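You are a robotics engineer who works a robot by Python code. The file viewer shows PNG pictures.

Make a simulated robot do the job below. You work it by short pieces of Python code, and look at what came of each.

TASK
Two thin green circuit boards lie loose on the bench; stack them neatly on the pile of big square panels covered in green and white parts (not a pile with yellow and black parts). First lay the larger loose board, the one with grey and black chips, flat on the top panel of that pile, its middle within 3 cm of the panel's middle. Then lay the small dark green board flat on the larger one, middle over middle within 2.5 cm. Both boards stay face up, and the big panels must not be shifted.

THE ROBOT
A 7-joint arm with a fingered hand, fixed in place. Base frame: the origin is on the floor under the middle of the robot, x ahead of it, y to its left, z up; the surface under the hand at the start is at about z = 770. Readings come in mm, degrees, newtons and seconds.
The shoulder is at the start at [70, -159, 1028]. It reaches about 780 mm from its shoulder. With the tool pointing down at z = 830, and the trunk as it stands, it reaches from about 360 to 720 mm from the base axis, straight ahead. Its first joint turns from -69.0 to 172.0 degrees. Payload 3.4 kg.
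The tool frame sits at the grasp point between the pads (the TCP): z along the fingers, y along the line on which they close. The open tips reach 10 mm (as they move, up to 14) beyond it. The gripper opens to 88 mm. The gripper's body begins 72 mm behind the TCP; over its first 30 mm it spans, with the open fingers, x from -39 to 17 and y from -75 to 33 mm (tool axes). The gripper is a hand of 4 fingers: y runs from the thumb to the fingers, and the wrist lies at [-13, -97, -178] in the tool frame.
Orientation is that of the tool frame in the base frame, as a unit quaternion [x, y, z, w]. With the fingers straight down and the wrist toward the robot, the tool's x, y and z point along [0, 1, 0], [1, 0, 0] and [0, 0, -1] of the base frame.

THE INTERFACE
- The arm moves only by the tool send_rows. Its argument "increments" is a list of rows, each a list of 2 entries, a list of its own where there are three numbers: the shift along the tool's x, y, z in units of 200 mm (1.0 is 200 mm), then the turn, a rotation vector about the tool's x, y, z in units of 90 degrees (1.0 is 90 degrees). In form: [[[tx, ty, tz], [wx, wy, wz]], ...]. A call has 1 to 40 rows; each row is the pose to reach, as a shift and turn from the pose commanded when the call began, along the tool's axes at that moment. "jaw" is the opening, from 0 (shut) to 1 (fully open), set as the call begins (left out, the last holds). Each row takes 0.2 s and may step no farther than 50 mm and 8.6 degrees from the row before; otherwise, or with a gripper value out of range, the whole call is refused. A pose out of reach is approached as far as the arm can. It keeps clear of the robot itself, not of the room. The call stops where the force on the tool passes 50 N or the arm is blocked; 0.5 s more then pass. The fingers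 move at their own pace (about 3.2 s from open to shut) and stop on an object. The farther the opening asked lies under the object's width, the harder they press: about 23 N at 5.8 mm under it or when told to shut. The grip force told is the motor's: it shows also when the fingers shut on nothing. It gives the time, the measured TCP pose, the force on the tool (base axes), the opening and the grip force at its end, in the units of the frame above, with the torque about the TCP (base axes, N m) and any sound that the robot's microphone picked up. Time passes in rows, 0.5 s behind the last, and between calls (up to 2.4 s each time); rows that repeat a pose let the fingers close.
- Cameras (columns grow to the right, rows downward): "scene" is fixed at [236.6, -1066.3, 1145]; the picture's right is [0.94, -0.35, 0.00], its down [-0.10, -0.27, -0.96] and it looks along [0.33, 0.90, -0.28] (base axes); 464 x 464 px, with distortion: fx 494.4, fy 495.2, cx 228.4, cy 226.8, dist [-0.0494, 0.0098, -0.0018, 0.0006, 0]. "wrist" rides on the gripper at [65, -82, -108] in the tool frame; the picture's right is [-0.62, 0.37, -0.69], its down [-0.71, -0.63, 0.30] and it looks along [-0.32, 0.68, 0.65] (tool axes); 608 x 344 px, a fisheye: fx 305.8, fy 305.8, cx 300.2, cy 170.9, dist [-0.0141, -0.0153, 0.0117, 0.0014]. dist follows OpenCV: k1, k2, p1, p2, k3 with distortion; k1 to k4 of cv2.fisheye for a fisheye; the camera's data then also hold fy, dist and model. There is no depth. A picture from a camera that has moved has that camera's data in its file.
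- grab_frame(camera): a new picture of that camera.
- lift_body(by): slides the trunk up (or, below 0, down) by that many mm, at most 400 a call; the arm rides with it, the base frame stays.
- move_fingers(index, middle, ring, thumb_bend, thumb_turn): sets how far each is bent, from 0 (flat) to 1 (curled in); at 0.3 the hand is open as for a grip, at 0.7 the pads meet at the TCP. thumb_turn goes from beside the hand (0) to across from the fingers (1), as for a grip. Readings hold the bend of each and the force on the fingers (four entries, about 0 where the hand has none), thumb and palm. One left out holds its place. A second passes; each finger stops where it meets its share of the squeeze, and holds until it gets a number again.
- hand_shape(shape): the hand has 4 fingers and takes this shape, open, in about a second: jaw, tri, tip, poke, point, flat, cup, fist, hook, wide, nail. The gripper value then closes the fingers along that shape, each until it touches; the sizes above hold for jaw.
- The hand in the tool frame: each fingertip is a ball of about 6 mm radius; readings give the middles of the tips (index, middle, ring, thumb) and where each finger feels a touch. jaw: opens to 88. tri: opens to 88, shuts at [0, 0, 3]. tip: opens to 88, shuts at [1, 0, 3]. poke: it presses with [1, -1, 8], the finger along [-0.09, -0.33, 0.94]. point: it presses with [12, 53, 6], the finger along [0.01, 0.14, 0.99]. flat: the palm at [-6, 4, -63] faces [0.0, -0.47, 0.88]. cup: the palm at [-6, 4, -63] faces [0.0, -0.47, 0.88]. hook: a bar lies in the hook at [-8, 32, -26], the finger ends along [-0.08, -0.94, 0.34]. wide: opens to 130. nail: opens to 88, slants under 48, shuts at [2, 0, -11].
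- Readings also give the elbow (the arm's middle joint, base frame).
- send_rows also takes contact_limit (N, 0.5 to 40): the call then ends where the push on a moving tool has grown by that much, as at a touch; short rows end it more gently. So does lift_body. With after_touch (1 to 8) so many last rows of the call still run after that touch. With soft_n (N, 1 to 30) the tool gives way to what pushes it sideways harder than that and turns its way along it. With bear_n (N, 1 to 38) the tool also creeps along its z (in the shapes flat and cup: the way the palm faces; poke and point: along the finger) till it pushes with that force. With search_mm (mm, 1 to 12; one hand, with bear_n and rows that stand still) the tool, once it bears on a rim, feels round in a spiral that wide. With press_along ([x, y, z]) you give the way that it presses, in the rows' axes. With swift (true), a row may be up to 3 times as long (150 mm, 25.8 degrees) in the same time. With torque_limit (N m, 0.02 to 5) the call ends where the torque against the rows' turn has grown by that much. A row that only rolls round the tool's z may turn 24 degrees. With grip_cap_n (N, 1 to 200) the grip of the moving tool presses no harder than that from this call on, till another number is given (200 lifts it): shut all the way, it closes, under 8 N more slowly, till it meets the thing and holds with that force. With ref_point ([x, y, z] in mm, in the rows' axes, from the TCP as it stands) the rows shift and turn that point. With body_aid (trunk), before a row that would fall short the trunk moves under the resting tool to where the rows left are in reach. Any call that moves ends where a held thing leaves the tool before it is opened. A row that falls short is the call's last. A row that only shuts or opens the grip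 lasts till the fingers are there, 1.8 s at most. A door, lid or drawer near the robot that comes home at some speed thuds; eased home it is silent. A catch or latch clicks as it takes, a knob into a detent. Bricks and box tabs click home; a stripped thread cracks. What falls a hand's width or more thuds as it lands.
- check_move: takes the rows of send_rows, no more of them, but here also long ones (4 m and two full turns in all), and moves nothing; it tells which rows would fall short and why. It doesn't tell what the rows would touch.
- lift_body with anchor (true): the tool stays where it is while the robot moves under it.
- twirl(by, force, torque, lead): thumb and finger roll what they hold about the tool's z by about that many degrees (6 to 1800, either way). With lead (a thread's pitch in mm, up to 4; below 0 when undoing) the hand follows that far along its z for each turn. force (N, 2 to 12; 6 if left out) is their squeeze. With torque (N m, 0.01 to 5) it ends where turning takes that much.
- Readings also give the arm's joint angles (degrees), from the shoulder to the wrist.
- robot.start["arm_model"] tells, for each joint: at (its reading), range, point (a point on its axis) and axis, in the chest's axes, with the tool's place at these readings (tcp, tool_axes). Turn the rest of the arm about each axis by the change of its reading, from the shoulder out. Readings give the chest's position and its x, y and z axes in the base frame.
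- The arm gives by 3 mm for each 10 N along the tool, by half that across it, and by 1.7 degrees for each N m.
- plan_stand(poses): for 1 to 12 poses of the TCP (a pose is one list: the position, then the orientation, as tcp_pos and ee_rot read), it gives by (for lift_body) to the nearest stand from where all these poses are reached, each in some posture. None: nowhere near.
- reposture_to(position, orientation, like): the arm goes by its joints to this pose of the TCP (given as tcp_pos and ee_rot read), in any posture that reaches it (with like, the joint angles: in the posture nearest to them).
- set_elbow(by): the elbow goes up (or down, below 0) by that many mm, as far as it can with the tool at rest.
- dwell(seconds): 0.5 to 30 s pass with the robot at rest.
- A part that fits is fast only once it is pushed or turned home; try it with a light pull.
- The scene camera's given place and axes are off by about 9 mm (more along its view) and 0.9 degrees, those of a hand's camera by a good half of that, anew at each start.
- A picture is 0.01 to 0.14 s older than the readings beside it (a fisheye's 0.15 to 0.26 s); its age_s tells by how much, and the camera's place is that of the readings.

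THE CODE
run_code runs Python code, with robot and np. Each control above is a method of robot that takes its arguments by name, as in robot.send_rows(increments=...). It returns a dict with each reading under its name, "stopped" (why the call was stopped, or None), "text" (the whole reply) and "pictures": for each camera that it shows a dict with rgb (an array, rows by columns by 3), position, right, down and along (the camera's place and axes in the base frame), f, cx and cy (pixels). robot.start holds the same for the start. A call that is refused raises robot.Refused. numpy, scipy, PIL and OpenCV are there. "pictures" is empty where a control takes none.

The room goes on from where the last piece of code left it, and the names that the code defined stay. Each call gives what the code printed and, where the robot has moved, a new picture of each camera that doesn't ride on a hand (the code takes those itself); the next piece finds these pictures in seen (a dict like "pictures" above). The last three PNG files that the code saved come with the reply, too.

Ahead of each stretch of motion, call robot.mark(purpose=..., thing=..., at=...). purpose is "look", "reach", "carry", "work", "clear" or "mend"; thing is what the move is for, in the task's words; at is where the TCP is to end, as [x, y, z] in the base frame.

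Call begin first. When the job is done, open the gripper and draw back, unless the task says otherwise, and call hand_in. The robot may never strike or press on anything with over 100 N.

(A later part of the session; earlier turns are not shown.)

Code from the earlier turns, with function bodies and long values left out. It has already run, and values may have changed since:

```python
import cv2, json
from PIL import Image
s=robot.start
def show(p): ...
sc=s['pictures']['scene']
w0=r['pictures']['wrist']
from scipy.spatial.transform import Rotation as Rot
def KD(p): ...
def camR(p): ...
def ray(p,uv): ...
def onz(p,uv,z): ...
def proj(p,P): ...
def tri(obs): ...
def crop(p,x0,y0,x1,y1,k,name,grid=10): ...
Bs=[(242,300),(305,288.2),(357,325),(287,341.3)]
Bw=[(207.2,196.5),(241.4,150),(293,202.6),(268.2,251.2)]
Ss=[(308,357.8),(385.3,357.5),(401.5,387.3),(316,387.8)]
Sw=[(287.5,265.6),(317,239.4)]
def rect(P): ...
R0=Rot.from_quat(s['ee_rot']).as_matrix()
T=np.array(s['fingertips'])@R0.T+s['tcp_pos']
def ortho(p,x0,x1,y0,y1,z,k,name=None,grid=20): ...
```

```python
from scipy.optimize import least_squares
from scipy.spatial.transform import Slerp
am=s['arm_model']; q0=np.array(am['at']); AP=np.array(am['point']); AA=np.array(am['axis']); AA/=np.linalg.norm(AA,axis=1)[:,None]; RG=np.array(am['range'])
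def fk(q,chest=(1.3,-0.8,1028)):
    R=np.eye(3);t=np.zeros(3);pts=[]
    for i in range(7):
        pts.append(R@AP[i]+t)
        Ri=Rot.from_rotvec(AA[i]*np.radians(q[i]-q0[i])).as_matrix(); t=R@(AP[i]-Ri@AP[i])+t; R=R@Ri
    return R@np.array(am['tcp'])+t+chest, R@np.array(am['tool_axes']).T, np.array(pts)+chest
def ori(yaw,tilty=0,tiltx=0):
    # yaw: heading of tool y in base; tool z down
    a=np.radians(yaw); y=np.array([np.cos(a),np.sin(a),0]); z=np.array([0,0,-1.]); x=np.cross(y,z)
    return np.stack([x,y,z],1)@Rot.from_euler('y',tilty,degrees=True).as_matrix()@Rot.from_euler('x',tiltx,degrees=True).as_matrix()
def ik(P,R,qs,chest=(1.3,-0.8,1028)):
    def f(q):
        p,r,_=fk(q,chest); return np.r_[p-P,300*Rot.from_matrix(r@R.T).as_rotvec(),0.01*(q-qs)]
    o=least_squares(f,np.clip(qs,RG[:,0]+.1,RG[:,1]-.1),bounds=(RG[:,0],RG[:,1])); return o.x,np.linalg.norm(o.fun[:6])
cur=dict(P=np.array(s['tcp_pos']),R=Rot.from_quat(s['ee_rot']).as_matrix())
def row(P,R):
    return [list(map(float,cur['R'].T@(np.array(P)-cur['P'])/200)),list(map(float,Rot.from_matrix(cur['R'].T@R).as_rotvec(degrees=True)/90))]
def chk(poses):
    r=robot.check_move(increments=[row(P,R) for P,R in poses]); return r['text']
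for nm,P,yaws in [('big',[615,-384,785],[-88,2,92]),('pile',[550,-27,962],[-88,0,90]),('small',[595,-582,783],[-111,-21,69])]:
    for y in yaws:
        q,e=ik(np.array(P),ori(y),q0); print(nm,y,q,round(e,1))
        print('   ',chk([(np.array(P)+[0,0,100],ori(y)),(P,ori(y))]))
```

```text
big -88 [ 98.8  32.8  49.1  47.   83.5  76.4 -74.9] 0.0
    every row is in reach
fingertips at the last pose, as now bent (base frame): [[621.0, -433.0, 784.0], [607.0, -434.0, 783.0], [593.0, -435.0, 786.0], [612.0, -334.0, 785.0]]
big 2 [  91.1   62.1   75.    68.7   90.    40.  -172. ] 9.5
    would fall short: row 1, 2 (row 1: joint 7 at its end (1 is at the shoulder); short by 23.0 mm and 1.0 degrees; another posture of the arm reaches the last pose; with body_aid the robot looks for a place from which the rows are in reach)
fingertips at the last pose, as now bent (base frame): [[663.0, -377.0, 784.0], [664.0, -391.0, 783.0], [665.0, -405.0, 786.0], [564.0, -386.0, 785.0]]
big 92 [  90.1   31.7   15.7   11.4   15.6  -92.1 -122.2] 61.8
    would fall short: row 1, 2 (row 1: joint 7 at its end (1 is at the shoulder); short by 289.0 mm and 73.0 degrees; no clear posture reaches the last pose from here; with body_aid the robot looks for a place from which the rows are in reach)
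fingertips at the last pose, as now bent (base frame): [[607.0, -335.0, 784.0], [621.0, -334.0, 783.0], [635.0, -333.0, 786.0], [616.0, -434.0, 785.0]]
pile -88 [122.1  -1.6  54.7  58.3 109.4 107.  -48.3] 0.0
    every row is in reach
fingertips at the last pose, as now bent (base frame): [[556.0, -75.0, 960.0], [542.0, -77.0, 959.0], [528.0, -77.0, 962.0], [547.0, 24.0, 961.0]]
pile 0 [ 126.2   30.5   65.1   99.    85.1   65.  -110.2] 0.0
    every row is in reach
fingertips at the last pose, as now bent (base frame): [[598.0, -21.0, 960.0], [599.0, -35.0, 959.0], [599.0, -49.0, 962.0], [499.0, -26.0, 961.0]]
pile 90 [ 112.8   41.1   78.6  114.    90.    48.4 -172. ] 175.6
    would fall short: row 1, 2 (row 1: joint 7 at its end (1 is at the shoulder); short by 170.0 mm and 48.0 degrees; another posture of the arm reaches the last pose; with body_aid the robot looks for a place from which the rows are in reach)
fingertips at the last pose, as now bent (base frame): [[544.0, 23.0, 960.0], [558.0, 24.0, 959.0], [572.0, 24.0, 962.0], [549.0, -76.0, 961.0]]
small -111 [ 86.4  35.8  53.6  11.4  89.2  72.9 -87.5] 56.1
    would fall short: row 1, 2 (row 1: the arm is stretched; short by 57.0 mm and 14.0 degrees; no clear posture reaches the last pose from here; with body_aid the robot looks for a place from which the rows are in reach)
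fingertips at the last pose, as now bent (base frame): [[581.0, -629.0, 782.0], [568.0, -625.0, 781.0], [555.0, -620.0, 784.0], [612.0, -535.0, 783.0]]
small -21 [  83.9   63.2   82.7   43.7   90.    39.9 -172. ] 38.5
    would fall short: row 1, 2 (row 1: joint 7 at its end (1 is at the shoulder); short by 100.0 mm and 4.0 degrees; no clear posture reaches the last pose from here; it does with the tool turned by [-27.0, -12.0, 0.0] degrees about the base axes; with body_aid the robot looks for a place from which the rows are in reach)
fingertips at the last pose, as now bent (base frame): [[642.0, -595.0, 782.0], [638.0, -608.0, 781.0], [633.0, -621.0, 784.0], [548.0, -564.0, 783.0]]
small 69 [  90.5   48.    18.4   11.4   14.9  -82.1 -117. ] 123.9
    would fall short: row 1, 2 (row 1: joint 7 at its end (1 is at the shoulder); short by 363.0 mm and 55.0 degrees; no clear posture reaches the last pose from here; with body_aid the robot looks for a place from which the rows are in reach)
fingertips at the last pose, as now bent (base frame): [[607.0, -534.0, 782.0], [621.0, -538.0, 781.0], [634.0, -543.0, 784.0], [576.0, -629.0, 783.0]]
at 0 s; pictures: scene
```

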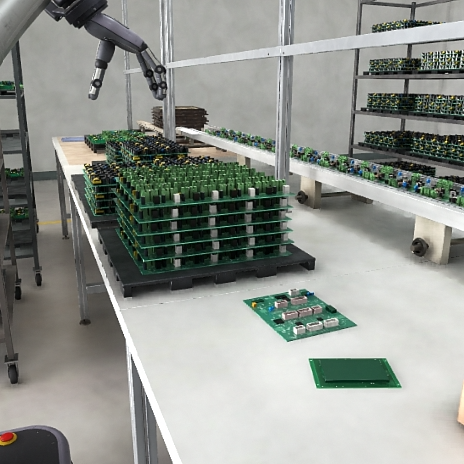

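```python
qb,_=ik(np.array([615,-384,785]),ori(-88),q0); print(fk(qb)[2])
for cz in (1028,978,940):
  for ty,tx in [(0,0),(10,0),(15,0),(20,0),(25,0),(30,0),(-20,0)]:
    q,e=ik(np.array([595,-582,783]),ori(-111,ty,tx),qb,(1.3,-.8,cz)); pts=fk(q,(1.3,-.8,cz))[2]; print(cz,ty,tx,q,round(e,1),pts[3],pts[5])
for y in (-90,0):
  for ty in (0,20):
    q,e=ik(np.array([550,-27,970]),ori(y,ty),qb); pts=fk(q)[2]; print('pile',y,ty,q,round(e,1),pts[3],pts[5])
for y in (-111,-90,-70,-60,-50,-40):
    q,e=ik(np.array([595,-582,783]),ori(y),qb); print(y,q,round(e,1))
```

```text
[[  71.3  -91.2 1028.4]
 [  71.3 -157.9 1028.5]
 [ 141.  -203.3 1039.4]
 [ 318.  -291.4 1048. ]
 [ 413.  -306.3 1030.4]
 [ 599.1 -287.6  962.9]
 [ 600.2 -320.7  918.9]]
1028 0 0 [ 85.9  36.1  57.9  11.4  85.1  73.3 -87.6] 56.1 [ 309.9 -303.1  996.5] [ 559.3 -454.7  963.2]
1028 10 0 [ 85.1  36.5  58.4  11.4  84.6  67.1 -81.7] 31.9 [ 308.4 -304.8  993.3] [ 556.2 -458.2  956.5]
1028 15 0 [ 84.6  36.6  57.5  11.4  85.1  63.7 -78.5] 20.1 [ 307.6 -305.5  990.9] [ 554.6 -459.6  951.7]
1028 20 0 [ 84.   36.7  56.2  11.4  85.6  60.2 -75. ] 8.8 [ 306.8 -306.1  988.1] [ 552.9 -460.8  945.9]
1028 25 0 [ 87.7  40.8  50.4  21.9  84.2  56.6 -64.9] 0.0 [ 296.4 -324.2 1001.5] [ 549.  -460.5  938.9]
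1028 30 0 [ 93.2  46.8  46.6  36.7  75.7  53.7 -51. ] 0.0 [ 278.6 -347.6 1020.6] [ 536.6 -455.8  930.8]
1028 -20 0 [ 87.5  34.4  47.1  11.4  93.7  83.8 -98.3] 106.0 [ 312.8 -298.6  998.5] [ 565.3 -445.6  967.2]
978 0 0 [ 91.6  36.1  55.4  11.4  85.6  77.2 -90.5] 53.0 [ 311.5 -303.6  969. ] [ 562.6 -455.8  959.2]
978 10 0 [ 90.7  36.7  58.2  11.4  83.2  71.4 -84.9] 28.3 [ 310.2 -305.6  966.6] [ 559.9 -459.8  954.2]
978 15 0 [ 90.4  36.8  56.9  11.4  84.3  68.1 -81.9] 16.2 [ 309.6 -306.4  964.7] [ 558.7 -461.6  950.4]
978 20 0 [ 90.   36.9  54.7  11.4  86.1  64.6 -78.6] 4.4 [ 309.  -307.2  962.4] [ 557.4 -463.1  945.5]
978 25 0 [ 97.4  44.7  48.5  30.7  80.9  61.4 -64.2] 0.0 [ 285.7 -339.5  987.6] [ 549.  -460.5  938.9]
978 30 0 [101.5  49.6  46.4  42.   73.6  58.8 -53.3] 0.0 [ 268.2 -357.6  998.8] [ 536.6 -455.8  930.8]
978 -20 0 [  92.7   34.2   43.7   11.4   94.6   87.3 -101. ] 103.1 [ 314.4 -298.9  969.3] [ 568.4 -446.1  959.8]
940 0 0 [ 95.8  36.   53.7  11.4  85.7  80.  -92.6] 52.9 [ 311.7 -303.5  948.1] [ 562.9 -455.5  956.2]
940 10 0 [ 95.1  36.6  56.8  11.4  83.2  74.4 -87.2] 27.9 [ 310.5 -305.6  946.4] [ 560.4 -459.8  952.5]
940 15 0 [ 94.8  36.8  56.2  11.4  83.8  71.2 -84.3] 15.7 [ 309.9 -306.5  944.8] [ 559.3 -461.7  949.4]
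940 20 0 [ 94.6  36.9  53.9  11.5  85.8  67.8 -81.2] 3.6 [ 309.4 -307.4  942.9] [ 558.2 -463.5  945.3]
940 25 0 [102.6  45.5  48.3  32.2  80.1  64.8 -66.5] 0.0 [ 281.7 -342.3  968.5] [ 549.  -460.5  938.9]
940 30 0 [106.7  50.5  46.6  43.5  73.3  62.4 -56.3] 0.0 [ 262.7 -360.4  977.8] [ 536.6 -455.8  930.8]
940 -20 0 [  96.1   34.4   47.9   11.4   88.8   90.4 -103.1] 103.0 [ 314.6 -298.6  947.3] [ 568.9 -445.5  954.4]
pile -90 0 [118.3  -0.2  62.9  55.8 102.3 113.  -46.9] 0.0 [ 323.6 -131.5 1149.7] [ 537.5   69.9 1147.9]
pile -90 20 [124.    7.4  63.1  79.2  94.4 102.7 -24. ] 0.0 [ 311.2 -168.6 1174.8] [ 477.4   69.9 1132.8]
pile 0 0 [ 123.2   31.8   70.3   98.4   83.2   69.  -111.5] 0.0 [ 287.6 -282.  1158.4] [ 453.1  -39.5 1147.9]
pile 0 20 [ 118.3   43.4   73.8  103.2   85.1   55.3 -108.2] 0.0 [ 270.7 -329.8 1127.2] [ 453.1  -99.6 1132.9]
-111 [ 85.9  36.1  57.9  11.4  85.1  73.3 -87.6] 56.1
-90 [  85.5   37.6   59.2   11.4   86.2   62.6 -106.4] 30.5
-70 [  84.9   40.2   62.6   11.4   90.8   52.7 -128.4] 12.7
-60 [  84.5   41.8   65.    11.5   95.2   48.5 -141.7] 7.4
-50 [  84.    43.6   68.9   11.5  100.    45.5 -156.5] 4.8
-40 [  82.1   45.7   82.5   11.9   97.    44.7 -172. ] 5.2
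at 0 s; pictures: none, as the robot has not moved
```

```python
last={}
def rep(r):
    last['r']=r
    print({k:r[k] for k in r if k not in('text','pictures','chest axes','trunk travel left (down, up)')})
def meas(r=None):
    r=r or last['r']; return np.array(r['tcp_pos'],float),Rot.from_quat(r['ee_rot']).as_matrix()
def tips(r=None):
    r=r or last['r']; P,R=meas(r); return np.array(r['fingertips'])@R.T+P
def send(poses,**kw):
    r=robot.send_rows(increments=[row(P,R) for P,R in poses],**kw); rep(r)
    if r['stopped'] or 'bear_n' in kw: cur['P'],cur['R']=meas(r)
    else: cur['P'],cur['R']=np.array(poses[-1][0],float),poses[-1][1]
    return r
def ease(n):
    t=np.arange(1,n+1)/n; return 0.5-0.5*np.cos(np.pi*t)
def bez(C,u):
    C=[np.array(c,float) for c in C]
    while len(C)>1: C=[(1-u)*a+u*b for a,b in zip(C[:-1],C[1:])]
    return C[0]
def path(ctrl,R,n,rot=(0,1),hold=0):
    sl=Slerp([0,1],Rot.from_matrix([cur['R'],R])); out=[]
    for u in ease(n):
        v=np.clip((u-rot[0])/(rot[1]-rot[0]),0,1)
        if rot!=(0,1): v=v*v*(3-2*v)
        out.append((bez([cur['P']]+list(ctrl),u),sl(v).as_matrix()))
    return out+[out[-1]]*hold
def steps(ps):
    a=[(cur['P'],cur['R'])]+ps
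    return max(np.linalg.norm(p[0]-q[0]) for p,q in zip(a,a[1:])),max(np.degrees(Rot.from_matrix(p[1].T@q[1]).magnitude()) for p,q in zip(a,a[1:]))
def wrist(name='w.png'):
    p=robot.grab_frame(camera='wrist')['pictures']['wrist']; Image.fromarray(p['rgb']).resize((1520,860),Image.BICUBIC).save(name); return p
robot.mark(purpose='reach',thing='the larger loose board',at=[615,-384,785])
rep(robot.hand_shape(shape='tri'))
ps=path([[600,-384,1000],[615,-384,850]],ori(-87.6),18,hold=1); print(steps(ps)); print(chk(ps))
r=send(ps,jaw=0.82)
w1=wrist()
```

```text
{'stopped': None, 'time': 0.9, 'tcp_pos': [362.3, -280.0, 1129.0], 'ee_rot': [0.707, 0.707, 0.001, -0.001], 'contact_force': [0.2, 0.7, 0.3], 'ft_torque': [-0.01, 0.03, 0.01], 'gripper_width': 86.4, 'grasp_force': 0.0, 'shape': 'tri', 'bend': [0.31, 0.3, 0.93, 0.3, 0.97], 'finger forces': [0.1, 0.0, 0.0, 0.1, 0.1, 0.0], 'fingertips': [[7.3, 48.6, 2.5], [-7.5, 50.1, 3.4], [-21.4, -6.0, -44.6], [-0.2, -49.6, 1.3]], 'joint angles': [167.4, 78.3, 65.4, 112.7, 103.1, 100.9, -146.1], 'elbow': [98.2, -426.5, 1103.2], 'chest position': [1.3, -0.8, 1028.0]}
(np.float64(36.598552647817414), np.float64(7.605800559966685))
every row is in reach
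fingertips at the last pose, as now bent (base frame): [[623.0, -432.0, 849.0], [609.0, -434.0, 848.0], [593.0, -378.0, 895.0], [612.0, -334.0, 850.0]]
{'stopped': None, 'time': 5.8, 'tcp_pos': [614.1, -382.8, 849.7], 'ee_rot': [1.0, 0.022, -0.002, 0.0], 'contact_force': [-0.3, 0.7, -0.6], 'ft_torque': [0.03, -0.03, 0.02], 'gripper_width': 73.5, 'grasp_force': 0.0, 'shape': 'tri', 'bend': [0.37, 0.38, 0.95, 0.36, 0.98], 'finger forces': [0.1, 0.0, 0.1, 0.1, 0.1, 0.0], 'fingertips': [[7.0, 42.0, 3.7], [-7.3, 41.9, 4.1], [-21.5, -6.2, -47.0], [-0.4, -42.9, 3.6]], 'joint angles': [105.3, 35.6, 54.6, 50.4, 79.8, 84.4, -78.7], 'elbow': [306.7, -301.8, 1074.4], "joints allow a turn about the tool's z of": [10.0, -80.0], 'chest position': [1.5, -1.4, 1028.2]}
at 6 s; pictures: scene, w.png
```

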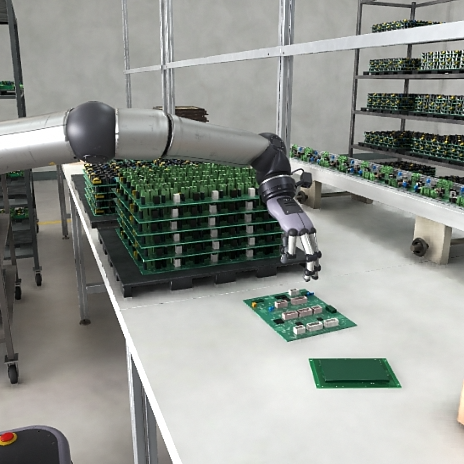

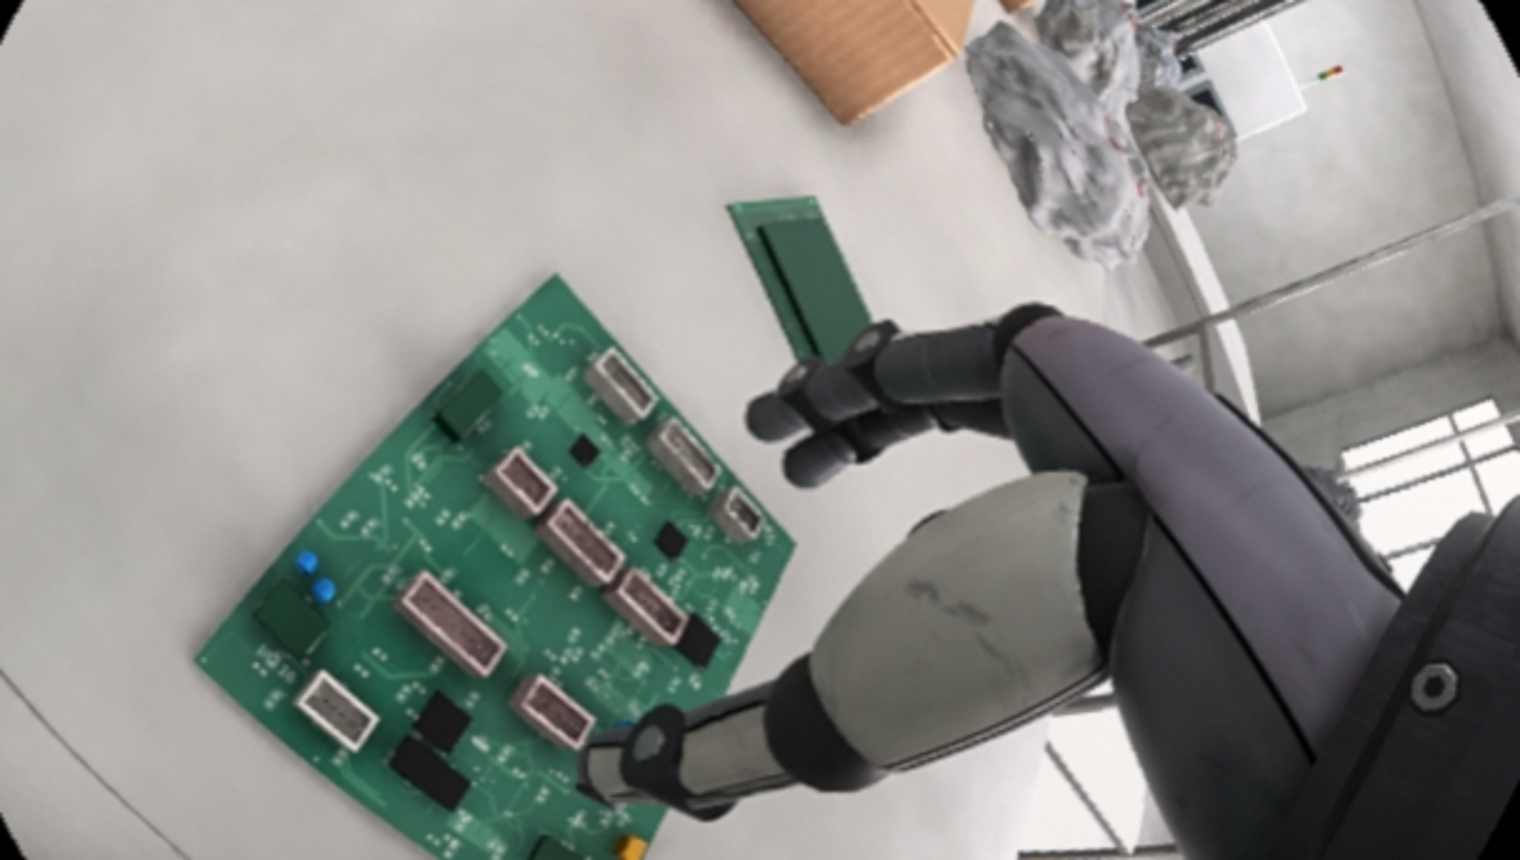

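```python
r1=r; sc1=seen['scene']
print(tips(), proj(w1,tips()), proj(sc1,tips()))
ortho(w1,530,700,-490,-290,780.5,5,'a.png',10); crop(w1,70,100,330,344,5,'b.png',20); crop(w1,280,70,370,205,9,'c.png')
```

```text
[[ 622.9 -424.5  846. ]
 [ 608.6 -425.   845.6]
 [ 592.5 -377.5  896.8]
 [ 611.8 -340.   846.1]] [[305.  167.5]
 [319.3 185.1]
 [391.3 251.6]
 [244.5 303.4]] [[314.9 275.5]
 [307.2 277. ]
 [285.7 238.9]
 [284.9 259.2]]
at 6 s; pictures: a.png, b.png, c.png
```

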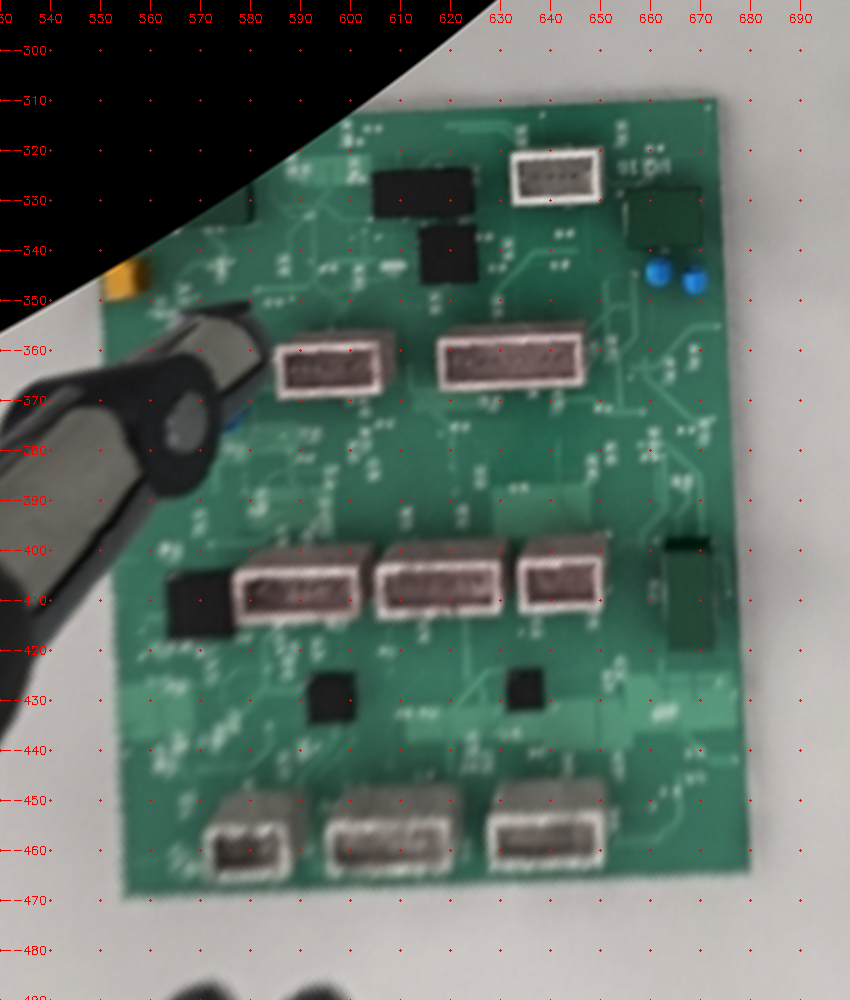

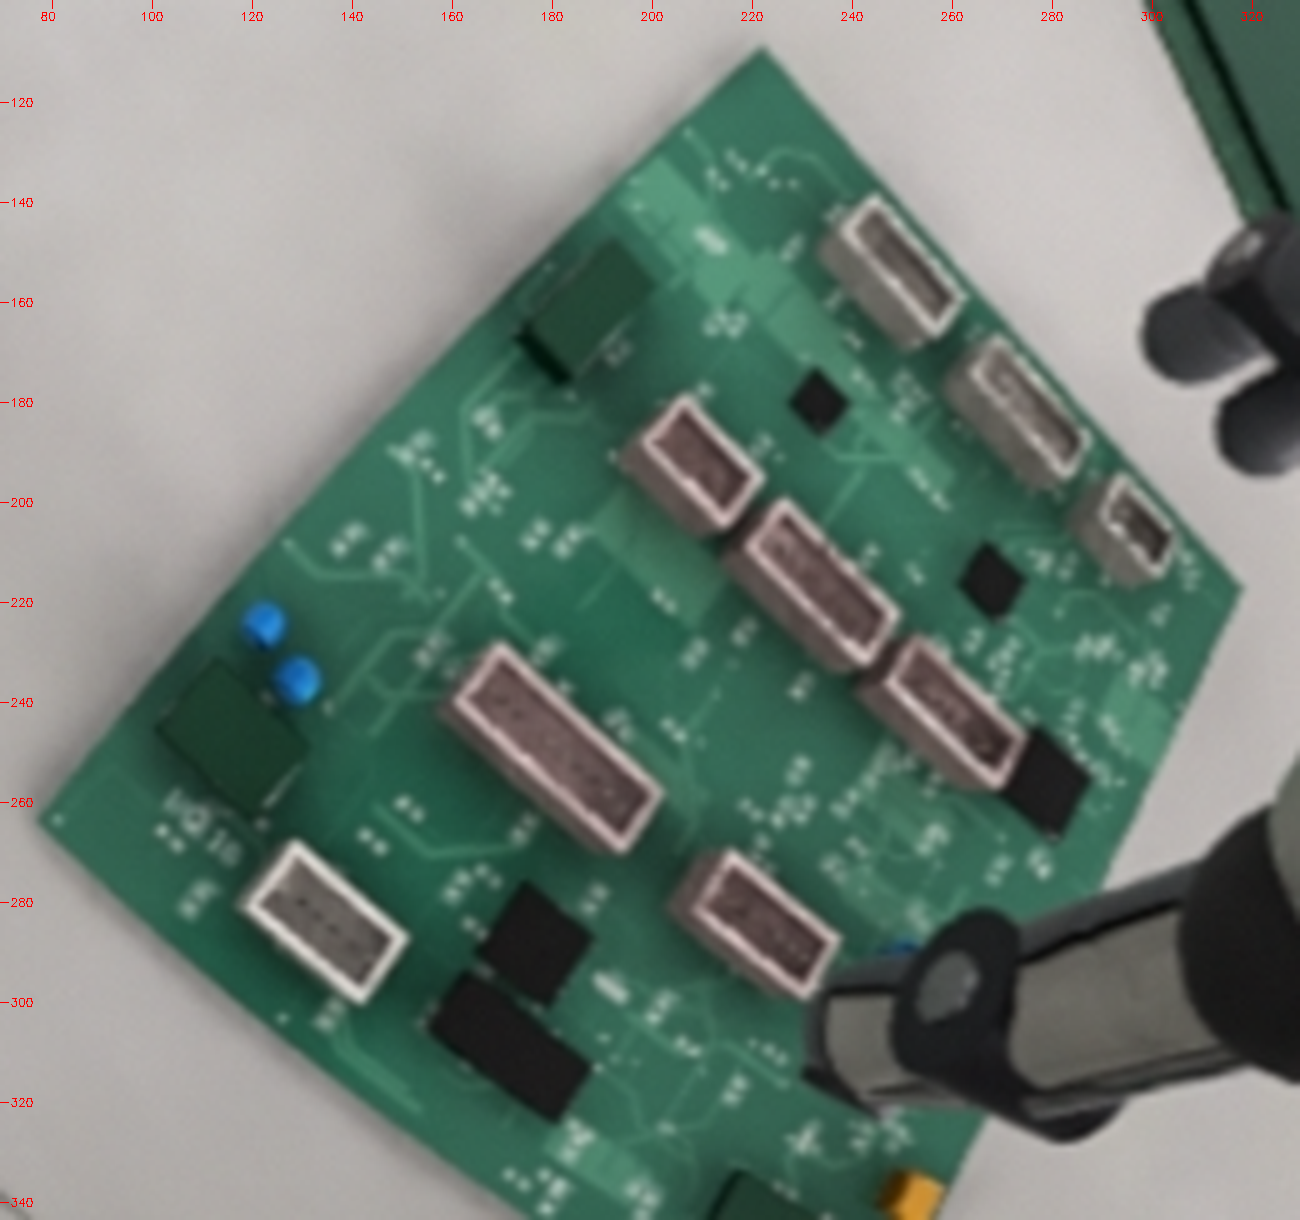

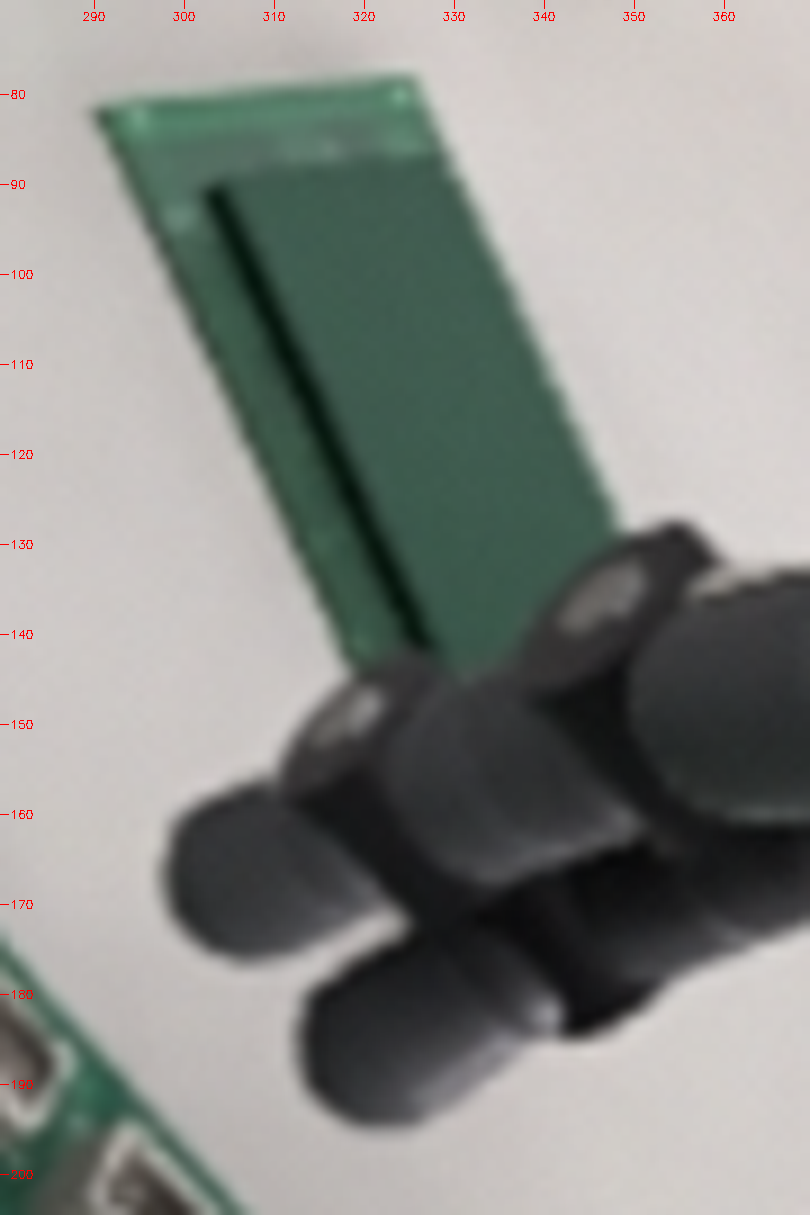

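```python
def corr(p,x):
    x=x[:6] if p['model']=='fisheye' else x[6:12]
    R=camR(p); R2=R@Rot.from_rotvec(np.radians(x[3:6])).as_matrix(); q=dict(p)
    q['position']=np.array(p['position'])+R@x[:3]; q['right'],q['down'],q['along']=R2.T; return q
OB={'B1':[(sc,Bs[0]),(w0,Bw[0])],'B2':[(sc,Bs[1]),(w0,Bw[1]),(w1,(77,263.5))],'B3':[(sc,Bs[2]),(w0,Bw[2]),(w1,(222,108.5))],'B4':[(sc,Bs[3]),(w0,Bw[3]),(w1,(318.6,217))],
'S1':[(sc,Ss[0]),(w0,Sw[0])],'S2':[(sc,Ss[1]),(w0,Sw[1]),(w1,(289.8,81.5))],'S3':[(sc,Ss[2]),(w1,(325.5,78))],
'c1':[(w1,(233.3,180)),(w0,(272.2,205.3)),(sc,(319.4,318.6))],'c2':[(w1,(268,215.8)),(w0,(264.2,220.6)),(sc,(298.6,323.3))],'c3':[(w1,(278.5,256)),(w0,(251.2,224.2)),(sc,(278.3,321))],
'c4':[(w1,(176.7,288.4)),(w0,(238.4,179.5))],
'PFL':[(sc,(139.7,207.7)),(w0,(114,177))],'PFR':[(sc,(295,194)),(w0,(258.7,53.5))],'bFL':[(sc,(142,274.3)),(w0,(100,206.4))],
'pFL':[(sc,(122.7,284)),(w0,(97,245.4))],'pFR':[(sc,(315,258.3)),(w0,(238.3,95.7))],'wh1':[(sc,(176,193.6)),(w0,(149.7,115))],'wh2':[(sc,(285.7,185)),(w0,(252.7,41.7))],
'g1':[(sc,(143.5,189.5)),(w0,(99,133))],'g2':[(sc,(283,179.3)),(w0,(250,30.5))]}
KN=[(w1,(307.5,166.7),tips(r1)[0]),(w1,(322.3,185.2),tips(r1)[1]),(sc,(93,95),T[3]),(sc,(160,95),T[1])]
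def BA():
    global X,PT
    names=list(OB); P0=np.array([tri(OB[n])[0] for n in names])
    def f(v):
        x=v[:12];P=v[12:].reshape(-1,3);o=[x/np.array([3,3,3,.3,.3,.3,5,5,8,.55,.55,.55])]
        for n,Pn in zip(names,P):
            for p,uv in OB[n]: o.append((proj(corr(p,x),Pn)[0]-uv)/0.6)
        for p,uv,Pn in KN: o.append((proj(corr(p,x),Pn)[0]-uv)/1.0)
        return np.concatenate(o)
    o=least_squares(f,np.r_[np.zeros(12),P0.ravel()],loss='soft_l1'); X=o.x[:12]; PT=dict(zip(names,o.x[12:].reshape(-1,3)))
    print(np.round(X,2).tolist(),'rms',np.sqrt(np.mean(o.fun[12:]**2)),o.fun[-2*len(KN):])
    for n in names: print(n,PT[n])
BA()
zb=np.mean([PT[k][2] for k in('B1','B2','B3','B4')]); print(zb)
ortho(corr(w1,X),570,670,-450,-320,zb+9,8,'a.png',10);ortho(corr(w1,X),570,670,-450,-320,zb+1,8,'b.png',10); crop(sc1,265,205,345,295,10,'c.png')
```

```text
[-1.86, -1.12, 2.36, -0.51, 0.15, -0.38, -2.64, 2.51, -3.41, 0.3, 0.21, 0.08] rms 0.6259323767224522 [ 0.1  0.  -0.5 -0.6  1.1 -0.2  0.3  0.1]
B1 [ 542.2 -315.7  771.1]
B2 [ 672.5 -310.6  771.8]
B3 [ 679.3 -470.8  771. ]
B4 [ 548.9 -476.8  771.2]
S1 [ 555.1 -531.   771.4]
S2 [ 657.9 -570.4  771.2]
S3 [ 632.  -637.4  771.3]
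c1 [ 632.9 -432.   772.6]
c2 [ 592.8 -434.2  772.4]
c3 [ 565.9 -415.1  772.3]
c4 [ 616.9 -342.9  772.1]
PFL [ 389.6 -189.9  925.2]
PFR [ 709.7 -189.4  926.5]
bFL [ 387.4 -195.   797.1]
pFL [ 344.4 -227.4  796. ]
pFR [ 743.2 -225.2  794.6]
wh1 [ 463.8 -167.8  940.9]
wh2 [ 698.1 -168.4  941.5]
g1 [ 399.9 -149.2  949.8]
g2 [ 700.3 -151.1  950.3]
771.2401987175732
at 6 s; pictures: a.png, b.png, c.png
```

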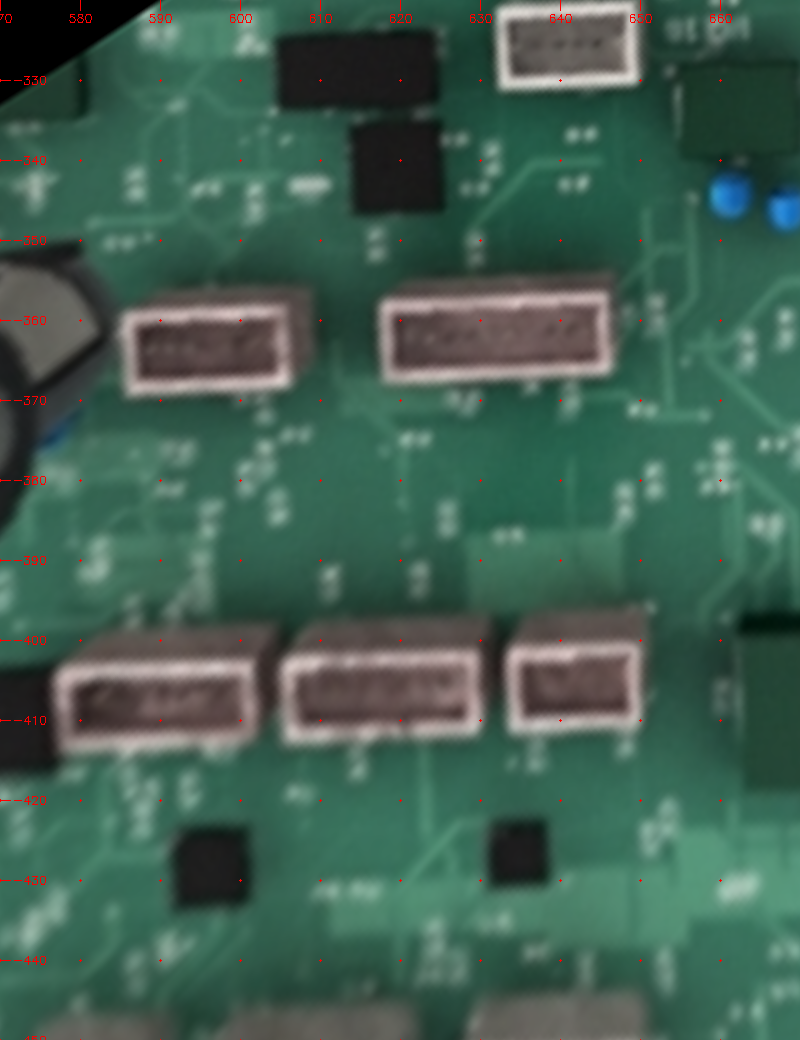

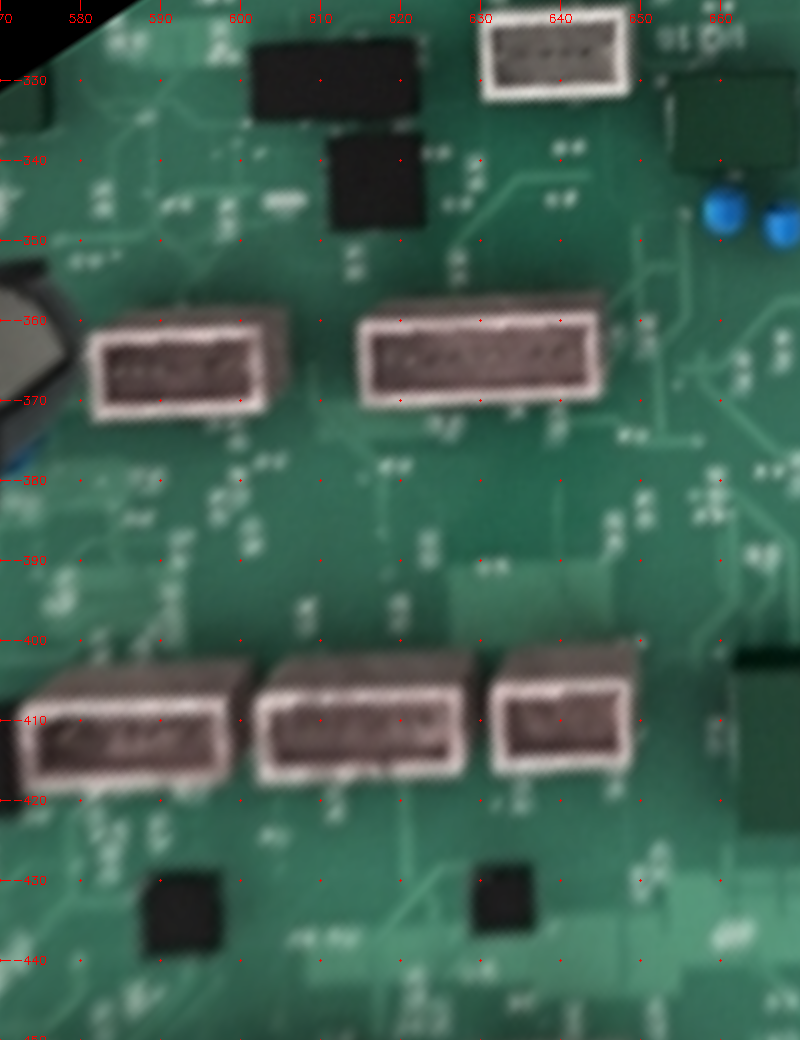

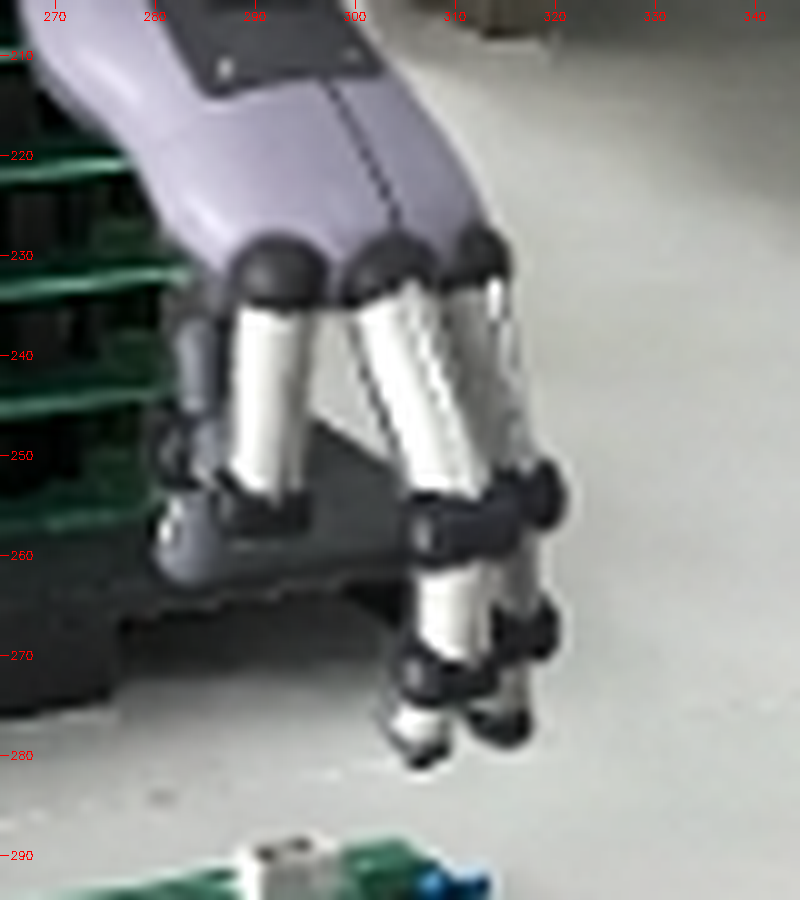

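```python
robot.mark(purpose='reach',thing='the larger loose board',at=[603,-385.5,782])
RB=ori(-87.5)
r=send(path([[602.5,-385.8,820],[602.5,-385.8,794]],RB,7),jaw=0.75)
print(tips()); w2=wrist()
```

```text
{'stopped': None, 'time': 7.8, 'tcp_pos': [601.7, -385.3, 794.6], 'ee_rot': [1.0, 0.022, -0.002, 0.0], 'contact_force': [-0.5, -0.4, 0.4], 'ft_torque': [0.0, 0.02, -0.02], 'gripper_width': 67.4, 'grasp_force': 0.0, 'shape': 'tri', 'bend': [0.4, 0.4, 0.95, 0.39, 0.99], 'finger forces': [0.1, 0.0, 0.0, 0.0, 0.1, 0.0], 'fingertips': [[7.1, 38.4, 3.1], [-6.8, 38.7, 3.7], [-21.5, -6.2, -47.0], [-0.2, -39.1, 2.6]], 'joint angles': [101.1, 37.9, 52.9, 55.3, 78.3, 79.6, -72.6], 'elbow': [305.6, -315.0, 1054.7], "joints allow a turn about the tool's z of": [20.0, -80.0], 'chest position': [1.5, -1.4, 1028.2]}
[[ 610.5 -423.4  791.5]
 [ 596.6 -424.3  790.9]
 [ 580.1 -380.   841.7]
 [ 599.8 -346.2  792. ]]
at 8 s; pictures: scene, w.png
```

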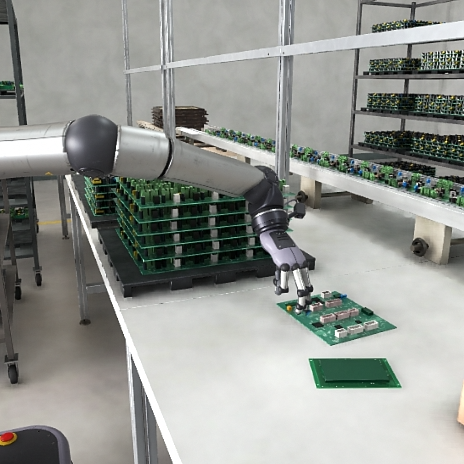

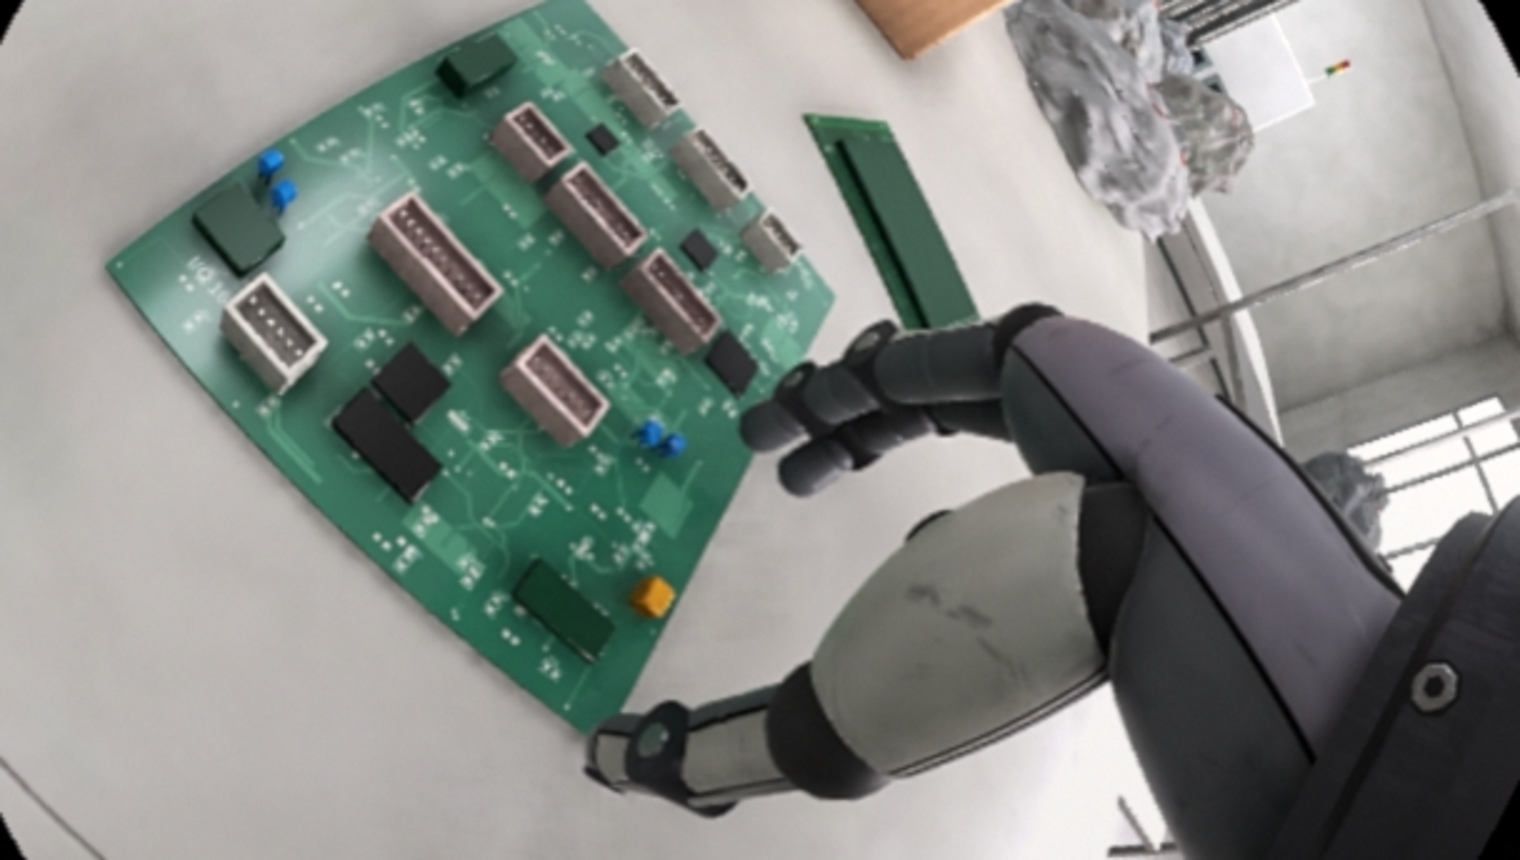

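```python
r2=r; sc2=seen['scene']
w2b=wrist(); sc2b=robot.grab_frame(camera='scene')['pictures']['scene']
print(np.abs(w2b['rgb'].astype(int)-w2['rgb']).mean(), np.abs(sc2b['rgb'].astype(int)-sc2['rgb']).mean())
ortho(corr(w2b,X),570,770,-530,-320,zb,5,'a.png',10);crop(w2b,30,0,345,305,4,'b.png',20); crop(sc2b,265,280,410,400,8,'c.png')
```

```text
0.9483820379436965 0.8165626238604835
at 8 s; pictures: a.png, b.png, c.png
```

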